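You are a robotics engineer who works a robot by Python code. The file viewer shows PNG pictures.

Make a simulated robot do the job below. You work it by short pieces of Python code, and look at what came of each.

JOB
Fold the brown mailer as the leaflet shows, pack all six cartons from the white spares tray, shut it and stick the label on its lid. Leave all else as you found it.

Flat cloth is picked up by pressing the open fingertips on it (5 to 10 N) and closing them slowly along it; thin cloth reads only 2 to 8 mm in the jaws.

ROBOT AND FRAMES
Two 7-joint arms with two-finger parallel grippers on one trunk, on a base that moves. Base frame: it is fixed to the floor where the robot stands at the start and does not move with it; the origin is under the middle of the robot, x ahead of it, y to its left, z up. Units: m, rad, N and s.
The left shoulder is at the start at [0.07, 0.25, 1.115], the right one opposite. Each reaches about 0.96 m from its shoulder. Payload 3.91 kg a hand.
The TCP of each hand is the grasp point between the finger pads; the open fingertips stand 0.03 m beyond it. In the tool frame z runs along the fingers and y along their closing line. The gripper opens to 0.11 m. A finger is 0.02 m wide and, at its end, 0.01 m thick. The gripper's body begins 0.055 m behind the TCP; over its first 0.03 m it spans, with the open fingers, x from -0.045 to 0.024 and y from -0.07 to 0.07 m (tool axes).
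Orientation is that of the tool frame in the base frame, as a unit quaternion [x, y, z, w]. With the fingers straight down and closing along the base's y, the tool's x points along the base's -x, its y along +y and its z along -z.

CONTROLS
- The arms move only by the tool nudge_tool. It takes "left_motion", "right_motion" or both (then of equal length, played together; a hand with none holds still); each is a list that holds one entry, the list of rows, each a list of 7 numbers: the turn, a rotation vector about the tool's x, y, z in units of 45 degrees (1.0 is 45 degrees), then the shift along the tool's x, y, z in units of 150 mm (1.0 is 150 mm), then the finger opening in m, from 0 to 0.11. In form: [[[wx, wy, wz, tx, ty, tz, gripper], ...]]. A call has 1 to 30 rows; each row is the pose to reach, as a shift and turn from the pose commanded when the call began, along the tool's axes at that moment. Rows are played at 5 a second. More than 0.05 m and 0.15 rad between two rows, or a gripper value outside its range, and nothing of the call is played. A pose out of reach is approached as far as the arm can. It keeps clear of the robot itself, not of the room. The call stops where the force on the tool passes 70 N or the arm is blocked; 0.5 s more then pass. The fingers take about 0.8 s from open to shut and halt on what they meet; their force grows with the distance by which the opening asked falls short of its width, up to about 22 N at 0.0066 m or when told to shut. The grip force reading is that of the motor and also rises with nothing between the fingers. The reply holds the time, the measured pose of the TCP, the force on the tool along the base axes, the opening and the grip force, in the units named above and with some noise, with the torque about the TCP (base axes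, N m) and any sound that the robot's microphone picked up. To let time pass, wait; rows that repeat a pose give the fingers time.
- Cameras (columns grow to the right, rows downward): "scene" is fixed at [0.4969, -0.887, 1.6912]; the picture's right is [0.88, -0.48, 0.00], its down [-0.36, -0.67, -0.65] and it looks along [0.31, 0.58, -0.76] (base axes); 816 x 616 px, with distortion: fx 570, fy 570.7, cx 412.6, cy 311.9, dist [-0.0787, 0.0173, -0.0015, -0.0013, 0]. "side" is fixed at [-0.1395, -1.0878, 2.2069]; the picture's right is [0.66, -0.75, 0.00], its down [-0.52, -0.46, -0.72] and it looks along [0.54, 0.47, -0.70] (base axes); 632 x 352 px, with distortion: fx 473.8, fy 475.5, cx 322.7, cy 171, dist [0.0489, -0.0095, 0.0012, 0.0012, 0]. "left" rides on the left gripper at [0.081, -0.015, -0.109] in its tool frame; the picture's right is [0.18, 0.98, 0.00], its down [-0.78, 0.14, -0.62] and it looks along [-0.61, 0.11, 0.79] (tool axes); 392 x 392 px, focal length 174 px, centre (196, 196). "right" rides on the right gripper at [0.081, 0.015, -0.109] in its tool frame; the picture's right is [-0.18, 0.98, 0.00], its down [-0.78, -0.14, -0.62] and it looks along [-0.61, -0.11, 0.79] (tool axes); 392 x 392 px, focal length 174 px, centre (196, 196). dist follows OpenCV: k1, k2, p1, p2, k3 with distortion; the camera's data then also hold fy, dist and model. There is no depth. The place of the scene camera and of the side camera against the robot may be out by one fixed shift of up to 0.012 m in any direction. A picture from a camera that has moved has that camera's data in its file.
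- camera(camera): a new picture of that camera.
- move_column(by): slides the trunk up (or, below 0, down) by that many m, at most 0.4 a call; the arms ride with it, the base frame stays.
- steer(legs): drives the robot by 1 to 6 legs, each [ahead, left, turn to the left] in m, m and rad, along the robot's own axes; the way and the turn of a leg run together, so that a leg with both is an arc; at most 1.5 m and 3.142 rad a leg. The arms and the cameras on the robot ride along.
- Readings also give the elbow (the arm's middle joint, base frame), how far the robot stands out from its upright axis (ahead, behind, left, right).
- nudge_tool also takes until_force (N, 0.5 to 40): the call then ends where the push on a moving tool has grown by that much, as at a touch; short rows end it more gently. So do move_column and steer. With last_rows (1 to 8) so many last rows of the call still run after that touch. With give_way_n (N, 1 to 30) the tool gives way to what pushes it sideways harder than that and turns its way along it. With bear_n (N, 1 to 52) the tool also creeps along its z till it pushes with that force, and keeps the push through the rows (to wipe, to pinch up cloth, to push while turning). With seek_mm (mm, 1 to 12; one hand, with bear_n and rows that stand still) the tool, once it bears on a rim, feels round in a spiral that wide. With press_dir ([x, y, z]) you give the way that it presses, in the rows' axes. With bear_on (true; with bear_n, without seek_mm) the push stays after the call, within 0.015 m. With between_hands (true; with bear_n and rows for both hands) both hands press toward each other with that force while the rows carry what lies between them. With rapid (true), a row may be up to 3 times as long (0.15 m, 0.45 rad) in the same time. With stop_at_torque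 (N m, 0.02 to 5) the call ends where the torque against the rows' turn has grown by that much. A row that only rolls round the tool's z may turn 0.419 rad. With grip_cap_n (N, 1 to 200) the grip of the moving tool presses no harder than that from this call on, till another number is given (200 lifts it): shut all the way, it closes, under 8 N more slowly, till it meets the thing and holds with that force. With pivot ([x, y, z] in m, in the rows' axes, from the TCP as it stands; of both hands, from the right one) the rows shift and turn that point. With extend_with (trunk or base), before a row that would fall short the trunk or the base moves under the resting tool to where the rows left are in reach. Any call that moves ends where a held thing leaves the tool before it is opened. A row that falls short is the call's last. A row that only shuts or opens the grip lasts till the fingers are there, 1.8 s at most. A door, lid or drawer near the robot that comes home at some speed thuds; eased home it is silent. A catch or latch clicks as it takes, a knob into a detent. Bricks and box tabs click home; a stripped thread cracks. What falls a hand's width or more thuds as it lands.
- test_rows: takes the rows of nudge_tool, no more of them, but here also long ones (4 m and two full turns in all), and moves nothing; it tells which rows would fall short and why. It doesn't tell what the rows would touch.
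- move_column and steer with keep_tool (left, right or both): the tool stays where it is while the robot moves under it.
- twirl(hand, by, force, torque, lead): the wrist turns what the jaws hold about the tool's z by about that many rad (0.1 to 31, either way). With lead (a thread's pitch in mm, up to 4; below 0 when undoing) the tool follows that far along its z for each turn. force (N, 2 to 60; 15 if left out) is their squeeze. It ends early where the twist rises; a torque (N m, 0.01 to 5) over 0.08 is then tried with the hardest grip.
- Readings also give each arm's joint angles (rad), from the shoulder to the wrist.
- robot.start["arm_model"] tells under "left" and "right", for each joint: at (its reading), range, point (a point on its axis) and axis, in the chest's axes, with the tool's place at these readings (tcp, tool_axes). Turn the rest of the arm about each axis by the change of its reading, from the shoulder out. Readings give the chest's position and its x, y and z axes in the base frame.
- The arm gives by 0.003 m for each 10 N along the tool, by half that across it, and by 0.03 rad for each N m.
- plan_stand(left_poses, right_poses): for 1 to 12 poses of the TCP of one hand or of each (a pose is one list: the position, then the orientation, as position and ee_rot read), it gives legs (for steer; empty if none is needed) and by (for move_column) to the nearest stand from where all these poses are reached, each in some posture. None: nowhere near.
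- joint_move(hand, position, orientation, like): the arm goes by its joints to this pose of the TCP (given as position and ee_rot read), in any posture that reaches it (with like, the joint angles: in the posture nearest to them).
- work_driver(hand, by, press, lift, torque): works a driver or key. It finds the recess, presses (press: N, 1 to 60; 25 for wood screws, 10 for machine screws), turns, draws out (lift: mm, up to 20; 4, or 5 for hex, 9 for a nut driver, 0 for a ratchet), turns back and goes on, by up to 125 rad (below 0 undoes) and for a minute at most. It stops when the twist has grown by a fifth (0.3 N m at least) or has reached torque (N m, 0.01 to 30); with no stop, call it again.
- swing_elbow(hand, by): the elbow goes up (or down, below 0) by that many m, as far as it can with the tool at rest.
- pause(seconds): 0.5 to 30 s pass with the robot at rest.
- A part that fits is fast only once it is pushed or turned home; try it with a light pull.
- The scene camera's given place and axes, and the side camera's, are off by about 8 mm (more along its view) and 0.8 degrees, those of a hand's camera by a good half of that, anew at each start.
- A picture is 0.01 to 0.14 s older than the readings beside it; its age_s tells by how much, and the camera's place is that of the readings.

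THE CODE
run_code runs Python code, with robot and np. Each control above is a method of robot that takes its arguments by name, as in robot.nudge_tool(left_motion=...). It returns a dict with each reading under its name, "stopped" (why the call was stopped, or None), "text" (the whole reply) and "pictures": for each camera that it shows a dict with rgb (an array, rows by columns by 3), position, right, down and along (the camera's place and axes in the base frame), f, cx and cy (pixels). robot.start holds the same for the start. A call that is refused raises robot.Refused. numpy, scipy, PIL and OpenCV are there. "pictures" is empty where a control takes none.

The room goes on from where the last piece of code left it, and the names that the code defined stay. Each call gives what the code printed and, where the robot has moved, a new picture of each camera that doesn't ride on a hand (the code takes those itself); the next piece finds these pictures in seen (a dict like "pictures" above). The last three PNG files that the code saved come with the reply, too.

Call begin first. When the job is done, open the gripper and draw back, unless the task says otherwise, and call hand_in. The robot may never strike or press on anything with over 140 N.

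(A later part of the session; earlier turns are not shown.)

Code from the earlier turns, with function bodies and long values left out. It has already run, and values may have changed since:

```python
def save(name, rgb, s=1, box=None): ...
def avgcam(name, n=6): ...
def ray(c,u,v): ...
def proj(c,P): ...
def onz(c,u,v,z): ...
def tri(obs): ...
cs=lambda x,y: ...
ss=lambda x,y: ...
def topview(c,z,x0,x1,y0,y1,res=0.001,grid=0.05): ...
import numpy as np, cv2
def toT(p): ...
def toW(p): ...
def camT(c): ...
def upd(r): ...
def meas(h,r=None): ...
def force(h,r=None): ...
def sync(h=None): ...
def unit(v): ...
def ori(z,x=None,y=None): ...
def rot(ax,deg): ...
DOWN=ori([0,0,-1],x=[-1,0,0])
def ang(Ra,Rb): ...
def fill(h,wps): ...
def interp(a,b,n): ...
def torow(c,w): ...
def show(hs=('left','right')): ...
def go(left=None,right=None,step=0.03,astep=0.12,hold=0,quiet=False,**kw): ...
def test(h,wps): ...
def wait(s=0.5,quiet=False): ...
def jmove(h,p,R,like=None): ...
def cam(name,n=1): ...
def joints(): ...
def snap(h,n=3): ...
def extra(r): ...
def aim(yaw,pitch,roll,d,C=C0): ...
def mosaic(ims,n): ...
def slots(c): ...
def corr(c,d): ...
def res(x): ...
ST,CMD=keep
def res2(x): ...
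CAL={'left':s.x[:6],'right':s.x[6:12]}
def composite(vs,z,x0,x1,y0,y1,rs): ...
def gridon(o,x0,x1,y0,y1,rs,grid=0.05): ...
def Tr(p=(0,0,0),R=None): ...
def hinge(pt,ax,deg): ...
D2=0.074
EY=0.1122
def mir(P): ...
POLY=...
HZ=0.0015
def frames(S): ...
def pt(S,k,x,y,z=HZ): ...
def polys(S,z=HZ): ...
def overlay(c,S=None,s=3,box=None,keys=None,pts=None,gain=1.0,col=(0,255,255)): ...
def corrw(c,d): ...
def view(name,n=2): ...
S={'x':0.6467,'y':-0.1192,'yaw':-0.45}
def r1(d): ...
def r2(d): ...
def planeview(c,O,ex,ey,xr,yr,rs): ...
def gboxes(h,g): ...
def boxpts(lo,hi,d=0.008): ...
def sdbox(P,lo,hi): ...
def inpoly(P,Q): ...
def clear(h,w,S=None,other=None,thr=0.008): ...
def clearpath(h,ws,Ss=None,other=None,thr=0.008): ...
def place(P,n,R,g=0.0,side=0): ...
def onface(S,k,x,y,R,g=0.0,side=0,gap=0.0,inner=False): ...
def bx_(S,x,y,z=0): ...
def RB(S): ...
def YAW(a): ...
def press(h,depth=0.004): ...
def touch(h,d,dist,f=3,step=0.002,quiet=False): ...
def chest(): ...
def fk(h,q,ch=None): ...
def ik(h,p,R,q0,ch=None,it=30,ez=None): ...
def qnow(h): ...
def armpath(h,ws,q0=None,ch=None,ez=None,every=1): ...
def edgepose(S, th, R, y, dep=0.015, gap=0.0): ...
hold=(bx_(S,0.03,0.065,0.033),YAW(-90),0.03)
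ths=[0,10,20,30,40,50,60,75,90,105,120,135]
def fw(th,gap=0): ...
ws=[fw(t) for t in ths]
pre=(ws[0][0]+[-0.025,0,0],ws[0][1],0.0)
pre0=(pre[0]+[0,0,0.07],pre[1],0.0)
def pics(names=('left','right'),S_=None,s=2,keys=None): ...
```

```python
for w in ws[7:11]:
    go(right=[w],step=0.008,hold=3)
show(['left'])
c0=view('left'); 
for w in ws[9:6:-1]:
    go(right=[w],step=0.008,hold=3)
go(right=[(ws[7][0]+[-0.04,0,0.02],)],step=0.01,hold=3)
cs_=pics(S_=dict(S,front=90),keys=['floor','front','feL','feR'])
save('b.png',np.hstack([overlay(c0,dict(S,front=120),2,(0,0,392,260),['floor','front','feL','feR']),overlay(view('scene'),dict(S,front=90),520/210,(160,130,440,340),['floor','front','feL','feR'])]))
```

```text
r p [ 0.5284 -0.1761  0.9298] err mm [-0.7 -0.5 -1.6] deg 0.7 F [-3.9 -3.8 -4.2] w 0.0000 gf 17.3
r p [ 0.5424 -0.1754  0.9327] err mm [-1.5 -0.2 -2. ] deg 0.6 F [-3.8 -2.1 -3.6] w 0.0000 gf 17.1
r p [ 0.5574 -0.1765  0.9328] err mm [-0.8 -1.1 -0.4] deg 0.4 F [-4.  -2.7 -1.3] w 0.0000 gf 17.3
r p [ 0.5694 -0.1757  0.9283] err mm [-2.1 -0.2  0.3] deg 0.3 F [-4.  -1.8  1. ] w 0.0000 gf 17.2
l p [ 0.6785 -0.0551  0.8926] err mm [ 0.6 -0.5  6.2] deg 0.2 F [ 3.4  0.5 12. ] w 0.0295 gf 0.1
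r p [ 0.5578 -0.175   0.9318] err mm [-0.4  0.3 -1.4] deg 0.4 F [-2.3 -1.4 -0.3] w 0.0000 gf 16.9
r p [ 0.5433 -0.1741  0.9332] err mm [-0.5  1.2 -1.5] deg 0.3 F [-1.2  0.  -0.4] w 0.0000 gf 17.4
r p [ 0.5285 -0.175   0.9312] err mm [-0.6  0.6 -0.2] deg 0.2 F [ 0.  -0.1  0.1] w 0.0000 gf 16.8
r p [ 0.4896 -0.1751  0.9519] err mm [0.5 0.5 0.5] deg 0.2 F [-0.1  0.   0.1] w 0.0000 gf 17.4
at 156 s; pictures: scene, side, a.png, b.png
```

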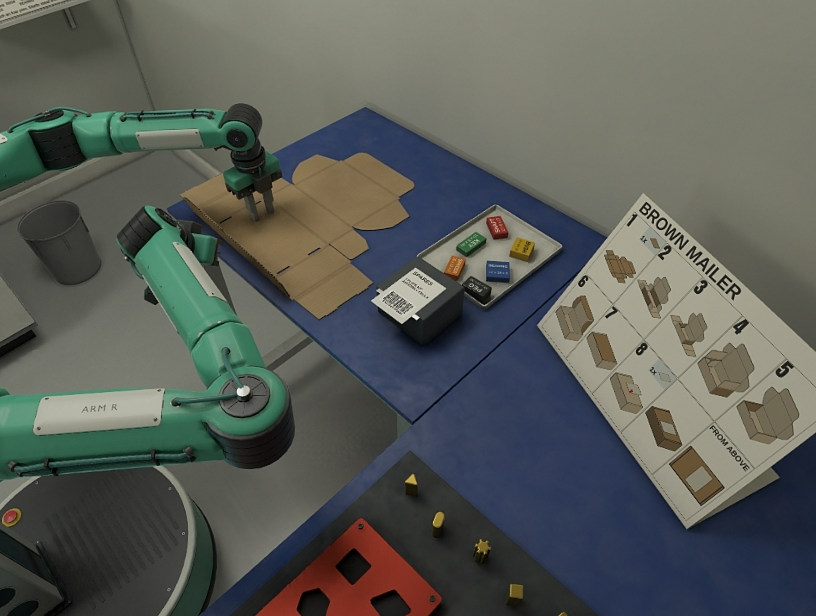

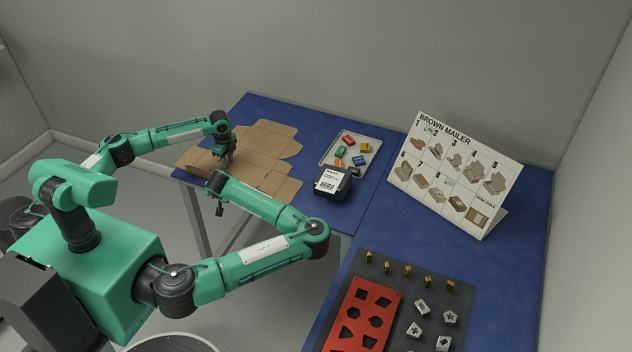

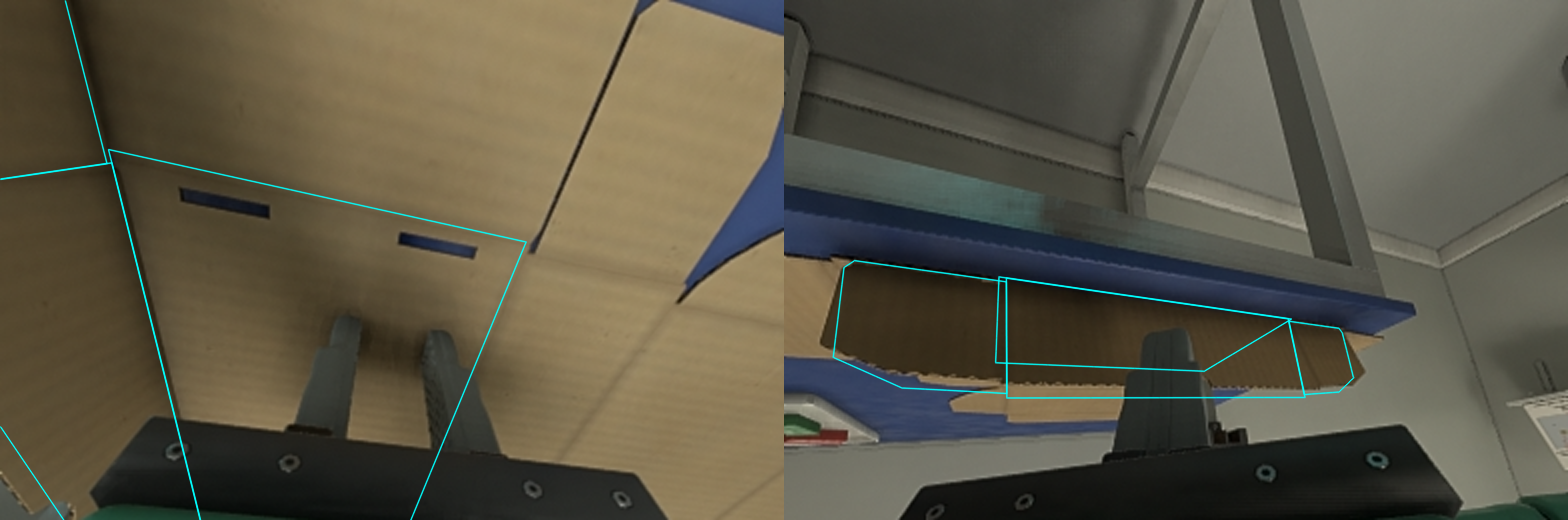

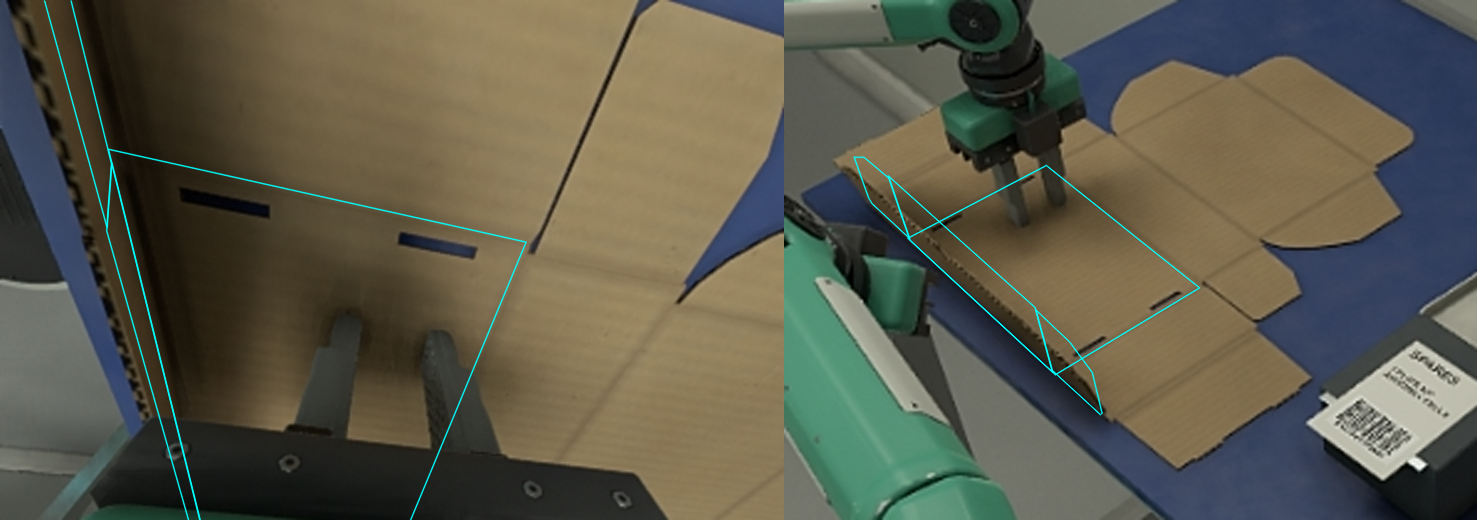

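```python
lib5=r'''
from scipy.optimize import least_squares
from scipy.ndimage import map_coordinates, gaussian_filter
SLOT=[(sx*0.0394,sy*0.1099) for sx in (1,-1) for sy in (1,-1)]
CREASE={('floor',0),('floor',1),('floor',2),('floor',3),('front',0),('front',1),('front',3),('back',0),('back',1),('back',2),('back',3),('lid',0),('lid',1),('lid',2),('lid',3),('tuck',0)}
for s_ in 'LR':
    CREASE|={('fe'+s_,5),('be'+s_,5),('o'+s_,0),('o'+s_,2),('s'+s_,0),('s'+s_,1),('s'+s_,2),('s'+s_,3),('i'+s_,0),('d'+s_,6)}
def edgepts(keys,d=0.008):
    out=[]
    for k in keys:
        P=np.array(POLY[k])
        for i in range(len(P)):
            if (k,i) in CREASE: continue
            a,b=P[i],P[(i+1)%len(P)]; L_=np.linalg.norm(b-a); n=max(1,int(L_/d))
            for t in (np.arange(n)+0.5)/n:
                q=a+(b-a)*t
                if k=='front' and abs(q[1])<0.014: continue
                out.append((k,q,(b-a)/L_))
    return out
def occluded(c,S,P,ks):
    F=frames(S); o=c['position']; occ=np.zeros(len(P),bool)
    for k,Q in POLY.items():
        Mi=np.linalg.inv(F[k]); ol=Mi[:3,:3]@o+Mi[:3,3]-[0,0,HZ]; Pl=P@Mi[:3,:3].T+Mi[:3,3]-[0,0,HZ]
        with np.errstate(all='ignore'): t=ol[2]/(ol[2]-Pl[:,2])
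        m=(t>0)&(t<1)&(np.abs(Pl[:,2])>0.003)&(ks!=k)
        if m.any(): occ[m]|=inpoly(Q,(ol+t[m,None]*(Pl[m]-ol))[:,:2])
    for h,(p,R,g) in c.get('hands',{}).items():
        ts=np.linspace(0.0,1,60)[1:]; d=P-o; L_=np.linalg.norm(d,axis=1,keepdims=True); seg=np.minimum(L_,0.35)
        Q=P[:,None]-(d/L_*seg)[:,None]*ts[None,:,None]; Q=(Q-p)@R
        for n,(lo,hi) in gboxes(h,g).items():
            if c.get('hand')==h and n in('cam','neck','ball'): continue
            occ|=(sdbox(Q,lo,hi)<0.004).any(1)
    return occ
def brown(rgb):
    r,g,b=[rgb[...,i]+4.0 for i in range(3)]
    return np.clip(((r-b)/(r+b)-0.07)/0.12,0,1)*np.clip((r/g-1.0)/0.08,0,1)
def fitS(S,cams,free,keys=None,rng=(7,4,2.5),verbose=True):
    S=dict(S); E=edgepts(keys or [k for k in POLY]); ks=np.array([e[0] for e in E])
    q=np.array([np.r_[e[1],HZ,1] for e in E]); tg=np.array([np.r_[e[2],0,0] for e in E])
    sc_=np.array([0.001 if f in 'xyz' else 1.0 for f in free])
    def W(S):
        F=frames(S); M=np.array([F[k] for k in ks]); return np.einsum('nij,nj->ni',M,q)[:,:3],np.einsum('nij,nj->ni',M,tg)[:,:3]
    for c in cams:
        if 'feat' not in c:
            im=np.asarray(c['rgb'],float); c['feat']=(gaussian_filter(brown(im),0.6),gaussian_filter(np.log(im[...,0]+12),0.6))
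    for rg in rng:
        P,T=W(S); ob=[]
        for c in cams:
            H,Wd=c['rgb'].shape[:2]; uv=proj(c,P); t=proj(c,P+T*0.002)-uv; t/=np.linalg.norm(t,axis=1,keepdims=True)+1e-9; n=np.c_[-t[:,1],t[:,0]]
            ok=((P-c['position'])@c['along']>0.03)&(uv[:,0]>4)&(uv[:,0]<Wd-4)&(uv[:,1]>4)&(uv[:,1]<H-4)
            ok[ok]=~occluded(c,S,P[ok],ks[ok]); idx=np.nonzero(ok)[0]
            if not len(idx): continue
            r_=rg*(1.0 if 'hand' in c else 0.7); ds=np.arange(-r_-0.5,r_+0.6,0.25); sc2=0
            for f,wt in zip(c['feat'],(1.0,0.8)):
                v=0
                for tt in (-1.5,0,1.5):
                    X=uv[idx,None]+ds[None,:,None]*n[idx,None]+tt*t[idx,None]-0.5
                    v=v+map_coordinates(f,[X[...,1],X[...,0]],order=1,mode='nearest')/3
                sc2=sc2+wt*np.abs(v[:,4:]-v[:,:-4])
            dd=ds[2:-2]; j=(sc2*(1-0.3*(dd/r_)**2)).argmax(1); st=sc2[np.arange(len(idx)),j]; good=(st>0.07)&(j>0)&(j<len(dd)-1)
            idx=idx[good]; ob.append((c,idx,uv[idx]+dd[j[good],None]*n[idx],n[idx],np.minimum(st[good]/0.3,1)))
        x0=np.array([S.get(f,0) for f in free],float)
        def rs(x):
            P,_=W(dict(S,**dict(zip(free,x0+x*sc_))))
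            return np.concatenate([((proj(c,P[i])-u)*n).sum(1)*w for c,i,u,n,w in ob]+[x*0.02])
        s=least_squares(rs,np.zeros(len(free)),loss='cauchy',f_scale=0.7)
        S.update({f:float(v) for f,v in zip(free,x0+s.x*sc_)})
    if verbose:
        sd_=np.sqrt(np.diag(np.linalg.inv(s.jac.T@s.jac+1e-6*np.eye(len(free)))))*0.7
        print('fit n=%d med=%.2f'%(len(s.fun),np.median(np.abs(s.fun))),' '.join('%s=%.4f'%(f,S[f]) if f in 'xyz' else '%s=%.1f(%.1f)'%(f,S[f],e) for f,e in zip(free,sd_)))
    return S
def view(name,n=2):
    c=cam(name,n); c['hands']={h:meas(h)+(ST['last'][h+'_width'],) for h in ('left','right')}
    if name in ('left','right'):
        c['tool']=meas(name); c['hand']=name; return corr(c,CAL[name])
    return corrw(c,CAL[name])
SB=(150,70,450,340)
def look(S=None,names=('left','right','scene'),keys=None,cs=None,fn='a.png',sb=None,s=2):
    cs=cs or [view(n) for n in names]; ims=[]; sb=sb or SB
    for c in cs:
        if 'hand' in c: ims.append(overlay(c,S,s,(0,0,392,250),keys))
        else:
            b=sb if c['rgb'].shape[1]>700 else (160,80,340,220)
            im=overlay(c,S,250*s/(b[3]-b[1]),b,keys,gain=1.25); ims.append(cv2.resize(im,(im.shape[1],int(250*s))))
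    if len(ims)>2:
        rows=[np.hstack(ims[i:i+2]) for i in range(0,len(ims),2)]; w=max(r.shape[1] for r in rows)
        save(fn,np.vstack([np.pad(r,((0,0),(0,w-r.shape[1]),(0,0))) for r in rows]))
    else: save(fn,np.hstack(ims))
    return cs
'''
open('lib5.py','w').write(lib5); exec(lib5)
cs_=[view(n) for n in ('left','right','scene')]
S=fitS(dict(S,front=75),cs_,['x','y','yaw','front'])
look(S,cs=cs_);
```

```text
fit n=440 med=0.48 x=0.6493 y=-0.1199 yaw=0.1(0.0) front=74.7(0.3)
at 156 s; pictures: a.png
```

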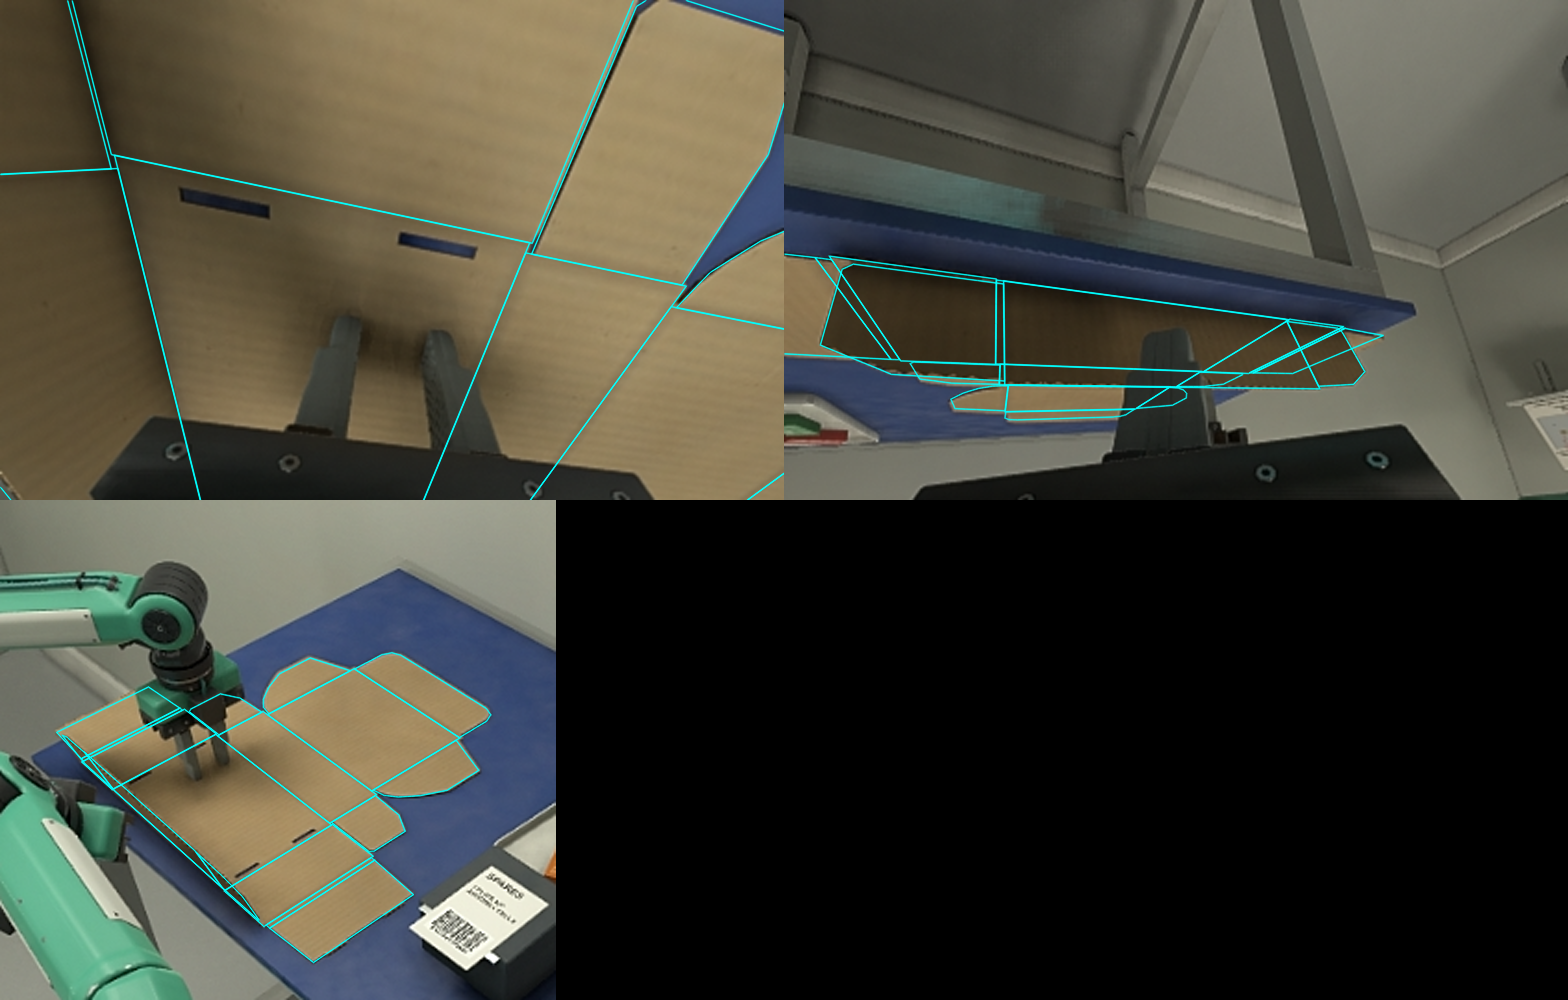

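```python
Sx=fitS(dict(S,front=111),[c0],['front'],keys=['front','feL'])
ws=[fw(t) for t in (70,85,100,115,125,131)]
go(right=ws,step=0.008,hold=4); c0=view('left'); Sx=fitS(dict(S,front=124),[c0],['front'],keys=['front','feL'])
go(right=ws[-2::-1]+[(ws[0][0]+[-0.03,0,0.02],)],step=0.01,hold=3)
cs_=[view(n) for n in ('left','right','scene')]
S=fitS(dict(S,front=87),cs_,['x','y','yaw','front'])
wait(10,True); cs_=[view(n) for n in ('left','right','scene')]
S=fitS(S,cs_,['x','y','yaw','front'])
save('a.png',np.hstack([overlay(c0,Sx,2,(0,0,392,250),['front','feL']),overlay(cs_[1],S,2,(0,0,392,250),['front','feL','feR'])]))
```

```text
fit n=14 med=0.36 front=111.6(0.2)
r p [ 0.5836 -0.1759  0.9232] err mm [-1.4 -0.6 -0.9] deg 0.4 F [-4.8 -0.5  1.8] w 0.0000 gf 17.0
fit n=10 med=0.60 front=122.8(0.1)
r p [ 0.4983 -0.1774  0.9481] err mm [ 0.9 -0.3 -1.4] deg 0.3 F [-0.1 -0.1 -0.4] w 0.0000 gf 17.1
fit n=415 med=0.42 x=0.6512 y=-0.1194 yaw=1.0(0.0) front=86.3(0.4)
fit n=415 med=0.41 x=0.6512 y=-0.1194 yaw=1.0(0.0) front=86.3(0.4)
at 173 s; pictures: scene, side, a.png
```

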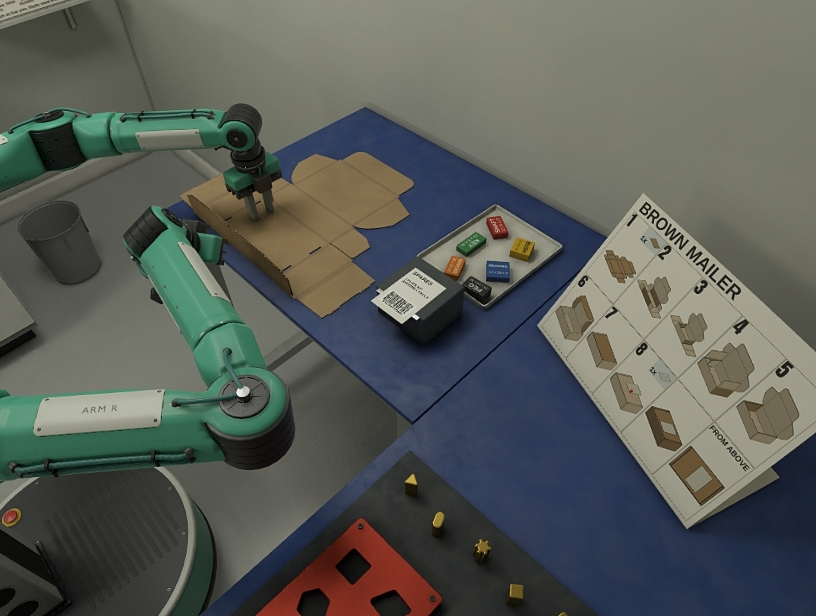

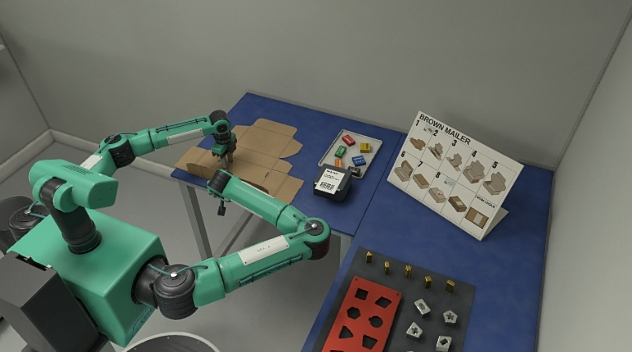

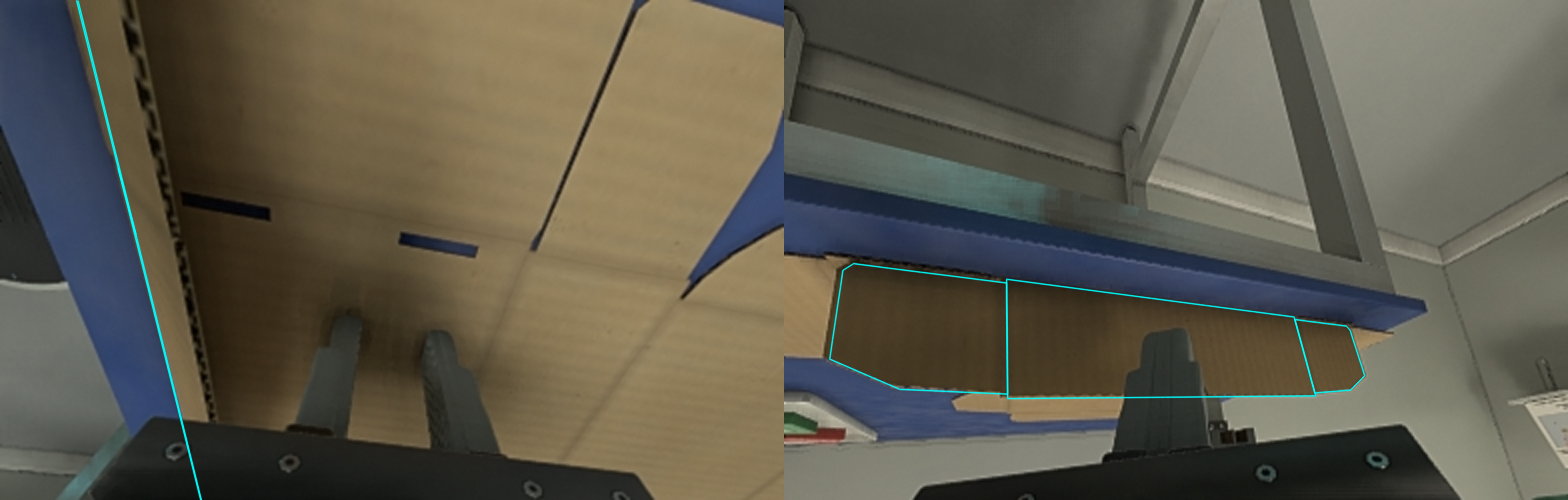

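```python
Sx=fitS(dict(S,front=130),[c0],['front'],keys=['front','feL'])
ws=[fw(t) for t in (80,100,115,125,134)]
go(right=ws,step=0.008,hold=4); c0=view('left')
go(right=ws[-2::-1]+[(ws[0][0]+[-0.04,0,0.02],)],step=0.01,hold=3)
cs_=[view(n) for n in ('left','right','scene')]
S=fitS(dict(S,front=89),cs_,['x','y','yaw','front'])
Sx=fitS(dict(S,front=133),[c0],['front'],keys=['front','feL'])
save('a.png',np.hstack([overlay(c0,Sx,2,(0,0,392,250),['front','feL']),overlay(cs_[0],S,2,(0,0,392,250),['front','feL','feR'])]))
```

```text
fit n=12 med=0.20 front=128.0(0.1)
r p [ 0.5904 -0.1748  0.9235] err mm [-1.3 -0.8 -0.4] deg 0.4 F [-4.2 -2.7  0.7] w 0.0000 gf 17.4
r p [ 0.5019 -0.1754  0.9515] err mm [ 2.2  2.4 -1.4] deg 0.3 F [0.3 0.1 0. ] w 0.0000 gf 17.6
fit n=391 med=0.46 x=0.6529 y=-0.1196 yaw=1.9(0.1) front=94.0(0.5)
fit n=13 med=0.28 front=131.7(0.1)
at 180 s; pictures: scene, side, a.png
```

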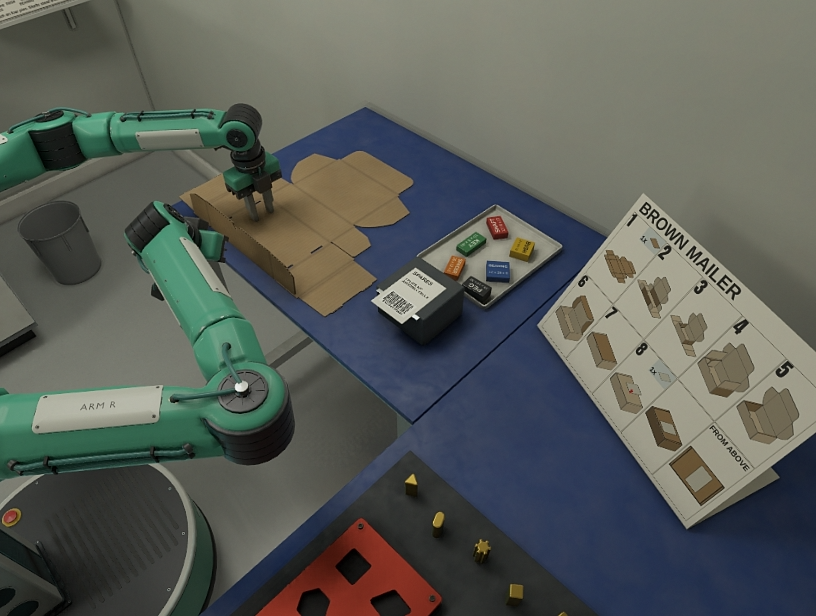

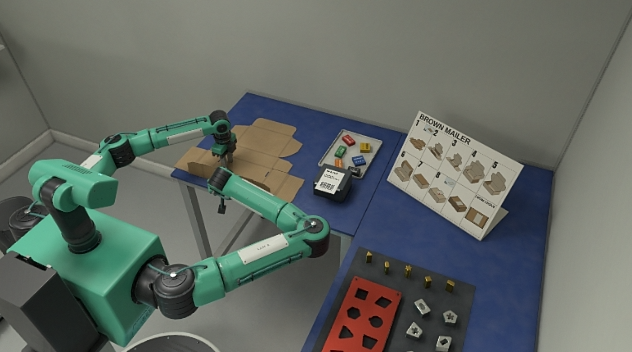

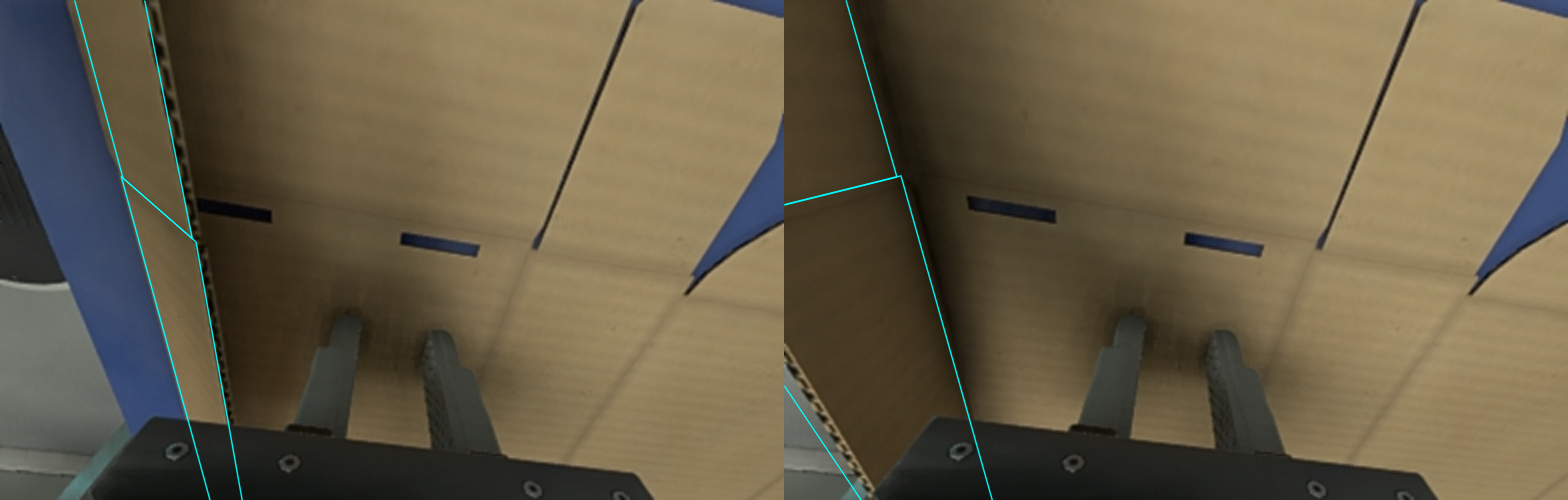

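```python
go(right=[([0.50,-0.19,1.0],rot([0,0,1],10)@rot([0,1,0],-20)@DOWN),([0.60,-0.23,1.02],YAW(-40))],quiet=True); wait(0.5,True)
cs_=[view(n) for n in ('left','right','scene')]
S=fitS(dict(S,front=96),cs_,['x','y','yaw','front','feR','feL'])
S2=fitS(S,cs_[1:2],['x','y','yaw','front'])
look(S,cs=cs_[:2]);
```

```text
fit n=381 med=0.27 x=0.6531 y=-0.1199 yaw=1.9(0.0) front=93.4(0.3) feR=-2.0(0.4) feL=-2.1(0.8)
fit n=120 med=0.28 x=0.6524 y=-0.1207 yaw=2.2(0.2) front=93.7(0.5)
at 183 s; pictures: scene, side, a.png
```

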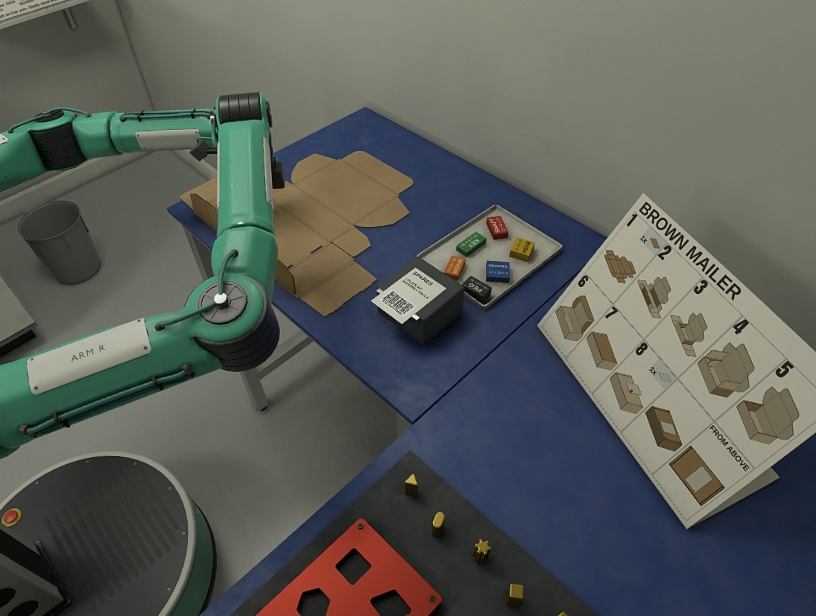

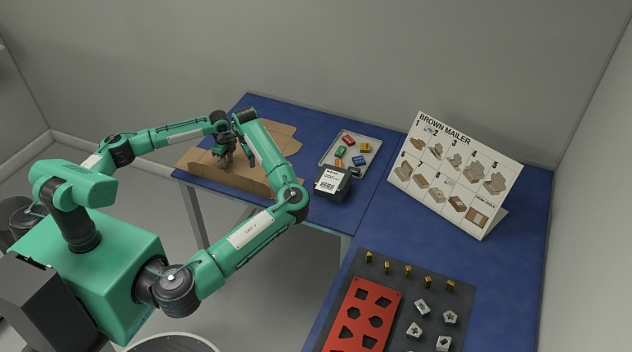

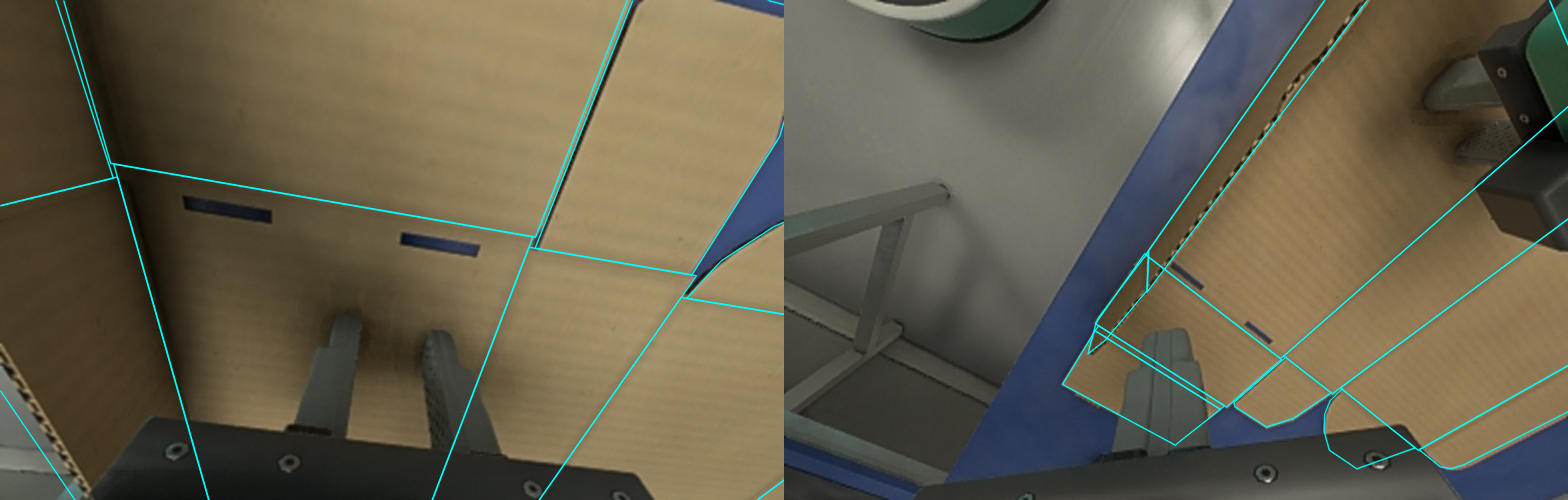

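```python
def tobox(S,P): return (np.linalg.inv(frames(S)['floor'])@np.r_[P,1])[:3]
def plane(c,a,b):
    o,d1=ray(c,*a); _,d2=ray(c,*b); n=unit(np.cross(d1,d2)); return n,n@o
def edgeline(c1,a1,b1,c2,a2,b2,S,ys=(0.05,)):
    n1,e1=plane(c1,a1,b1); n2,e2=plane(c2,a2,b2); F=frames(S)['floor']
    for y in ys: print(tobox(S,np.linalg.solve(np.array([n1,n2,F[:3,1]]),[e1,e2,F[:3,1]@F[:3,3]+y])))
edgeline(cs_[0],(0,352/2),(88/2,490/2),cs_[1],((1345-784)/2,23/2),((1215-784)/2,192/2),S,(0.0,0.03,0.06))
print(meas('left')[0], tobox(S,meas('left')[0]))
for uv in [(183,198),(272,222),(401,233),(478,256)]: print(tobox(S,onz(cs_[0],uv[0]/2,uv[1]/2,0.863)))
save('a.png',np.hstack([overlay(cs_[1],None,6,(140,100,260,220)),overlay(cs_[1],S,6,(140,100,260,220),['front','feR'])]))
```

```text
[-0.0707 -0.      0.0673]
[-0.0703  0.03    0.0678]
[-0.0698  0.06    0.0684]
[ 0.6781 -0.0551  0.8926] [0.0272 0.0639 0.0326]
[-0.0524  0.1094  0.003 ]
[-0.0221  0.1064  0.003 ]
[0.0248 0.11   0.003 ]
[0.0554 0.1064 0.003 ]
at 183 s; pictures: a.png
```

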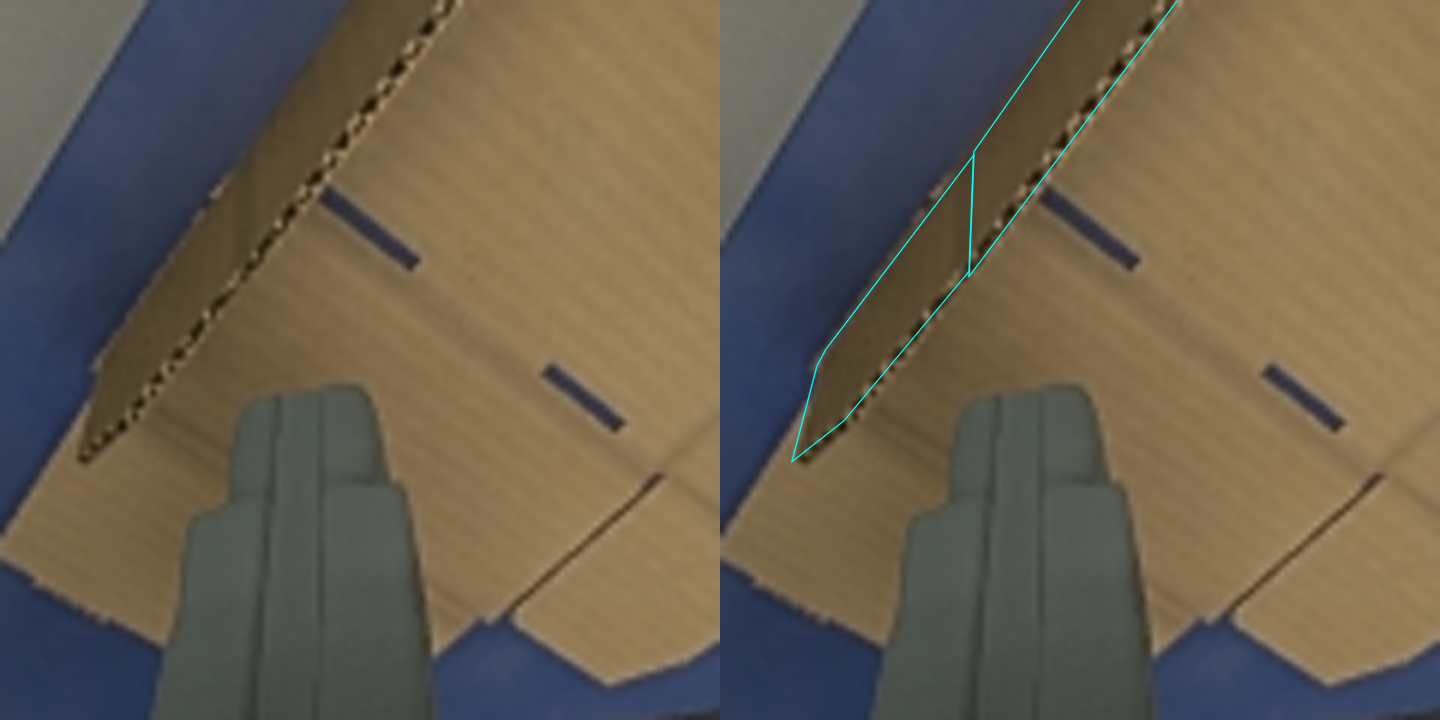

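```python
POLY['front']=[(-D2,-EY),(-D2,EY),(-0.144,EY),(-0.144,-EY)]
POLY['feL']=[(-0.0765,EY),(-0.0765,0.179),(-0.081,0.1825),(-0.126,0.1825),(-0.1395,0.157),(-0.142,EY)]; POLY['feR']=mir(POLY['feL'])
S.update(front=93,feL=0,feR=0)
Rr=RB(S)@rot([0,1,0],8)@DOWN
def fin(th,gap=0): return onface(dict(S,front=th),'front',-D2-0.055,-0.06,Rr,gap=gap,inner=True)
a=fin(93,0.012); ws=[fin(t) for t in (90,80,70,60,52)]
clearpath('right',[(a[0]+[0,0,0.04],a[1],0),a],S,CMD['left'])
clearpath('right',ws,[dict(S,front=t) for t in (90,80,70,60,52)],CMD['left'])
go(right=[(a[0]+[0,0,0.05],a[1],0),a],quiet=True)
go(right=ws,step=0.008,hold=4); c0=[view('right'),view('left')]
go(right=ws[-2::-1]+[a],step=0.01,quiet=True)
go(right=[(a[0]+[0,0,0.06],),([0.60,-0.23,1.02],YAW(-40))],quiet=True); wait(0.5,True)
cs_=[view(n) for n in ('left','right','scene')]
S=fitS(dict(S,front=90),cs_,['x','y','yaw','front'])
Sx=fitS(dict(S,front=54),c0,['front'])
look(S,cs=cs_[:2],keys=['floor','front','feL','feR']);
```

```text
right clear: 
right clear: f+/front 0@0, f-/front 0@0, F+/front 7@0, F-/front 7@0
r p [ 0.5624 -0.1827  0.934 ] err mm [-0.2  0.3 -0.1] deg 0.1 F [0.7 0.  0.8] w 0.0000 gf 17.2
fit n=321 med=0.42 x=0.6531 y=-0.1199 yaw=2.0(0.0) front=84.8(0.5)
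fit n=92 med=0.43 front=51.0(0.1)
at 193 s; pictures: scene, side, a.png
```

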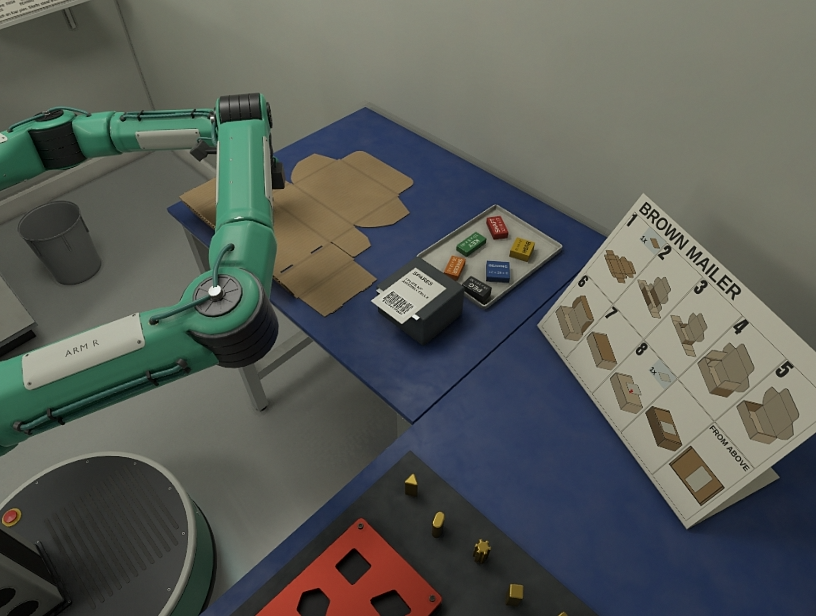

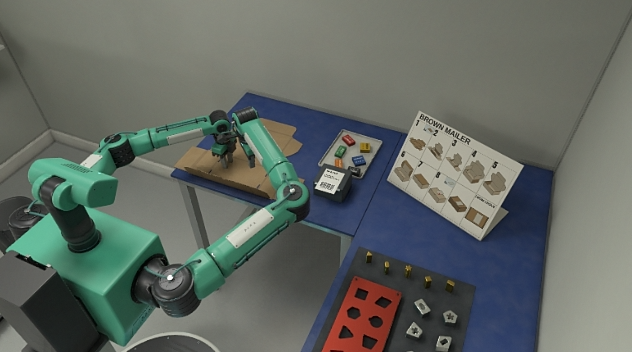

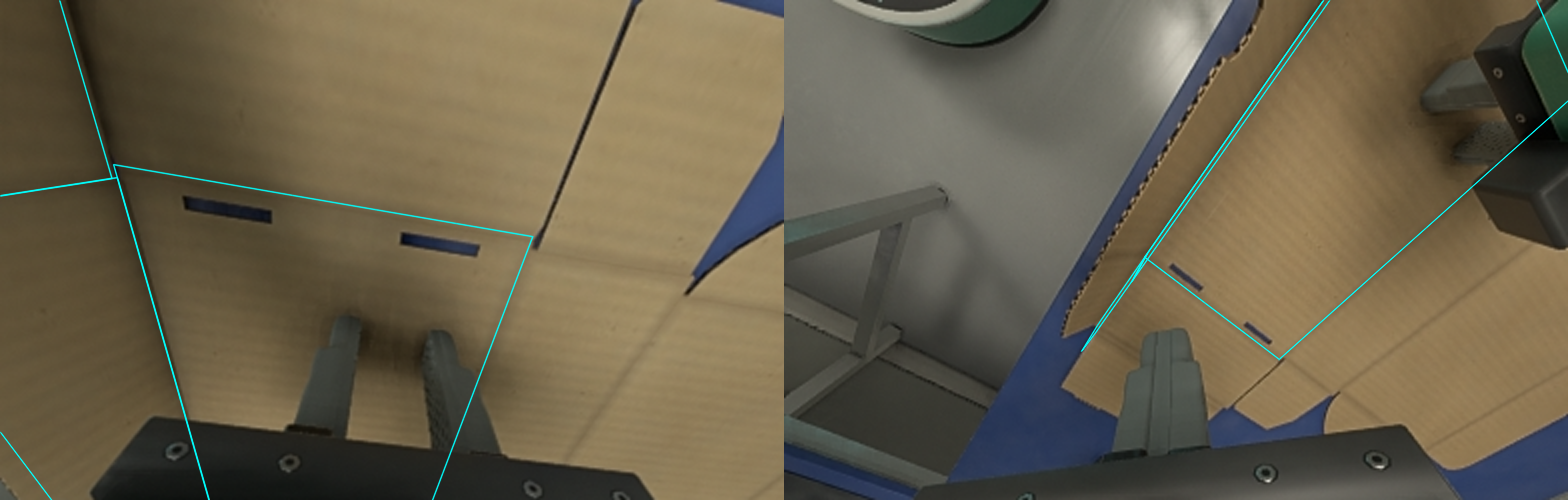

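```python
def scanfit(S,cams,name,vals,free=None,keys=None):
    best=[]
    E=edgepts(keys or list(POLY)); ks=np.array([e[0] for e in E]); q=np.array([np.r_[e[1],HZ,1] for e in E]); tg=np.array([np.r_[e[2],0,0] for e in E])
    for c in cams:
        if 'feat' not in c:
            im=np.asarray(c['rgb'],float); c['feat']=(gaussian_filter(brown(im),0.6),gaussian_filter(np.log(im[...,0]+12),0.6))
    for v in vals:
        S1=dict(S,**{name:v}); F=frames(S1); M=np.array([F[k] for k in ks]); P=np.einsum('nij,nj->ni',M,q)[:,:3]; T=np.einsum('nij,nj->ni',M,tg)[:,:3]; tot=0
        for c in cams:
            H,Wd=c['rgb'].shape[:2]; uv=proj(c,P); t=proj(c,P+T*0.002)-uv; t/=np.linalg.norm(t,axis=1,keepdims=True)+1e-9; n=np.c_[-t[:,1],t[:,0]]
            ok=((P-c['position'])@c['along']>0.03)&(uv[:,0]>4)&(uv[:,0]<Wd-4)&(uv[:,1]>4)&(uv[:,1]<H-4)
            ok[ok]=~occluded(c,S1,P[ok],ks[ok])
            X=uv[ok,None]+np.arange(-2,2.1,1)[None,:,None]*n[ok,None]-0.5
            if ok.any(): tot+=np.minimum(sum(np.ptp(map_coordinates(f,[X[...,1],X[...,0]],order=1),axis=1) for f in c['feat']),0.8).sum()
        best.append(tot)
    o=np.argsort(best)[::-1][:4]; print('scan',name,[(float(vals[i]),round(best[i],1)) for i in o])
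    return dict(S,**{name:float(vals[o[0]])})
S=scanfit(S,cs_,'front',np.arange(50,110,2.0),keys=['front','feL','feR']); S=fitS(S,cs_,['front'])
Rr=RB(S)@rot([0,0,1],15)@rot([0,1,0],-28)@DOWN
def fo(th,gap=0): return onface(dict(S,front=th),'front',-D2-0.052,-0.05,Rr,gap=gap)
def frontstroke(peak,th0):
    global S,cs_
    a=fo(th0,0.015); ths=list(np.linspace(th0,peak,5)); ws=[fo(t) for t in ths]
    clearpath('right',ws,[dict(S,front=t) for t in ths],CMD['left'])
    go(right=[(a[0]+[0,0,0.06],a[1],0),a],quiet=True)
    go(right=ws,step=0.008,hold=4); c0=[view('left')]
    go(right=ws[-2::-1]+[a,(a[0]+[0,0,0.06],),([0.60,-0.23,1.02],YAW(-40))],step=0.015,quiet=True); wait(0.5,True)
    cs_=[view(n) for n in ('left','right','scene')]
    S=fitS(S,cs_,['x','y','yaw'],keys=['lid','tuck','dL','dR','iR','beR','beL'])
    S=scanfit(S,cs_,'front',np.arange(70,110,2.0),keys=['front','feL','feR']); S=fitS(S,cs_,['x','y','yaw','front'])
    Sx=fitS(dict(S,front=peak-2),c0,['front'],keys=['front','feL'])
frontstroke(126,68)
look(S,cs=cs_[:2],keys=['floor','front','feL','feR']);
```

```text
scan front [(66.0, np.float64(64.3)), (68.0, np.float64(60.9)), (64.0, np.float64(60.7)), (62.0, np.float64(47.0))]
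fit n=360 med=0.38 front=66.0(0.2)
right clear: f+/front 3@4, f-/front 1@4, F+/front 6@0, F-/front 3@0
r p [ 0.5843 -0.1691  0.9267] err mm [-1.1 -0.5  0.5] deg 0.4 F [-4.   0.2  1. ] w 0.0000 gf 17.2
fit n=213 med=0.28 x=0.6534 y=-0.1205 yaw=2.2(0.1)
scan front [(84.0, np.float64(59.9)), (82.0, np.float64(55.2)), (86.0, np.float64(50.7)), (88.0, np.float64(46.2))]
fit n=362 med=0.35 x=0.6532 y=-0.1200 yaw=2.0(0.0) front=82.6(0.2)
fit n=15 med=0.21 front=123.6(0.1)
at 203 s; pictures: scene, side, a.png
```

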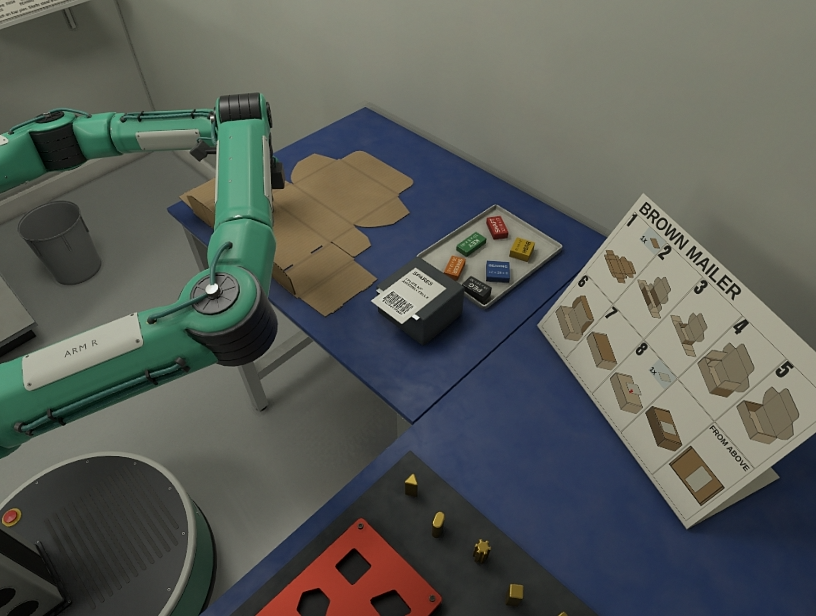

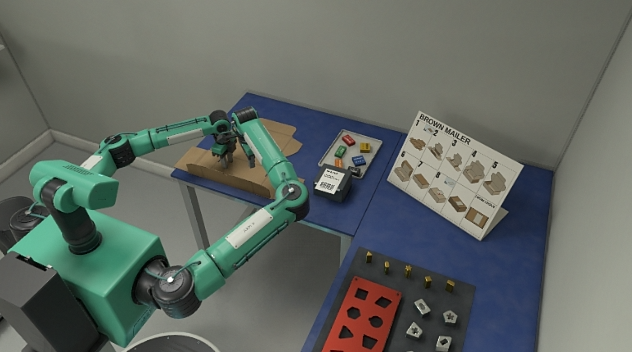

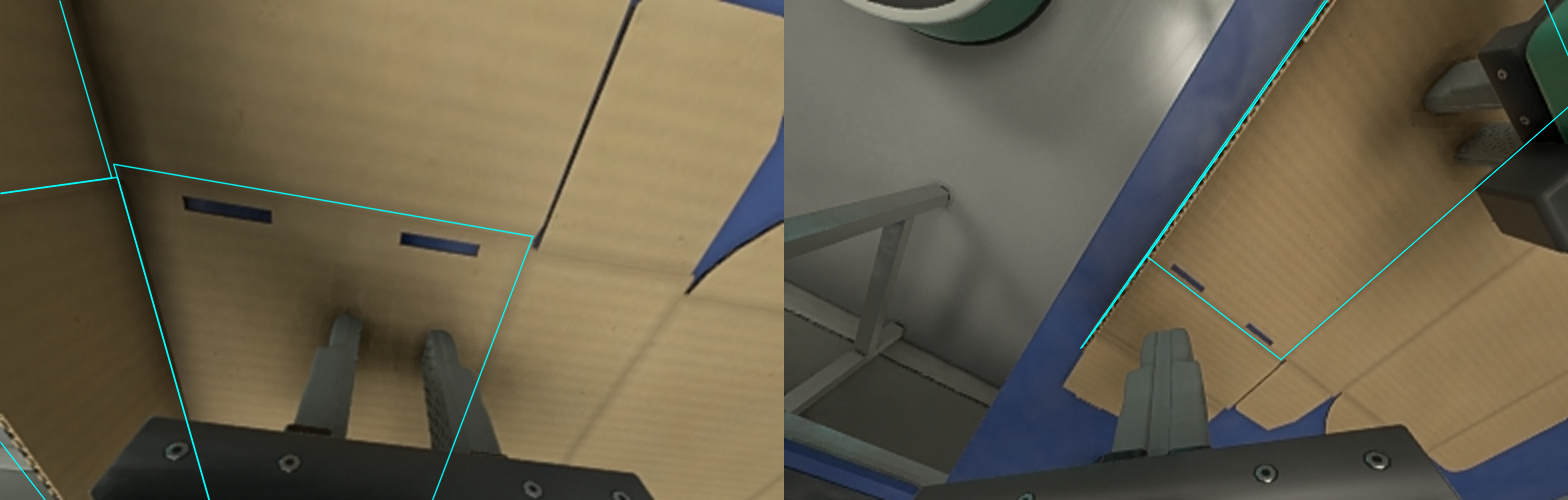

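```python
frontstroke(130.5,83)
look(S,cs=cs_[:2],keys=['floor','front','feL','feR']);
```

```text
right clear: f+/front 3@4, f-/front 1@4, F-/front 7@0
r p [ 0.5874 -0.1672  0.9242] err mm [-1.4  1.3  0.4] deg 0.3 F [-4.3  0.4  1.8] w 0.0000 gf 17.3
fit n=210 med=0.25 x=0.6536 y=-0.1207 yaw=2.2(0.1)
scan front [(90.0, np.float64(52.9)), (84.0, np.float64(50.4)), (92.0, np.float64(50.4)), (82.0, np.float64(50.3))]
fit n=375 med=0.31 x=0.6534 y=-0.1202 yaw=2.1(0.0) front=90.7(0.2)
fit n=16 med=0.27 front=129.4(0.1)
at 214 s; pictures: scene, side, a.png
```

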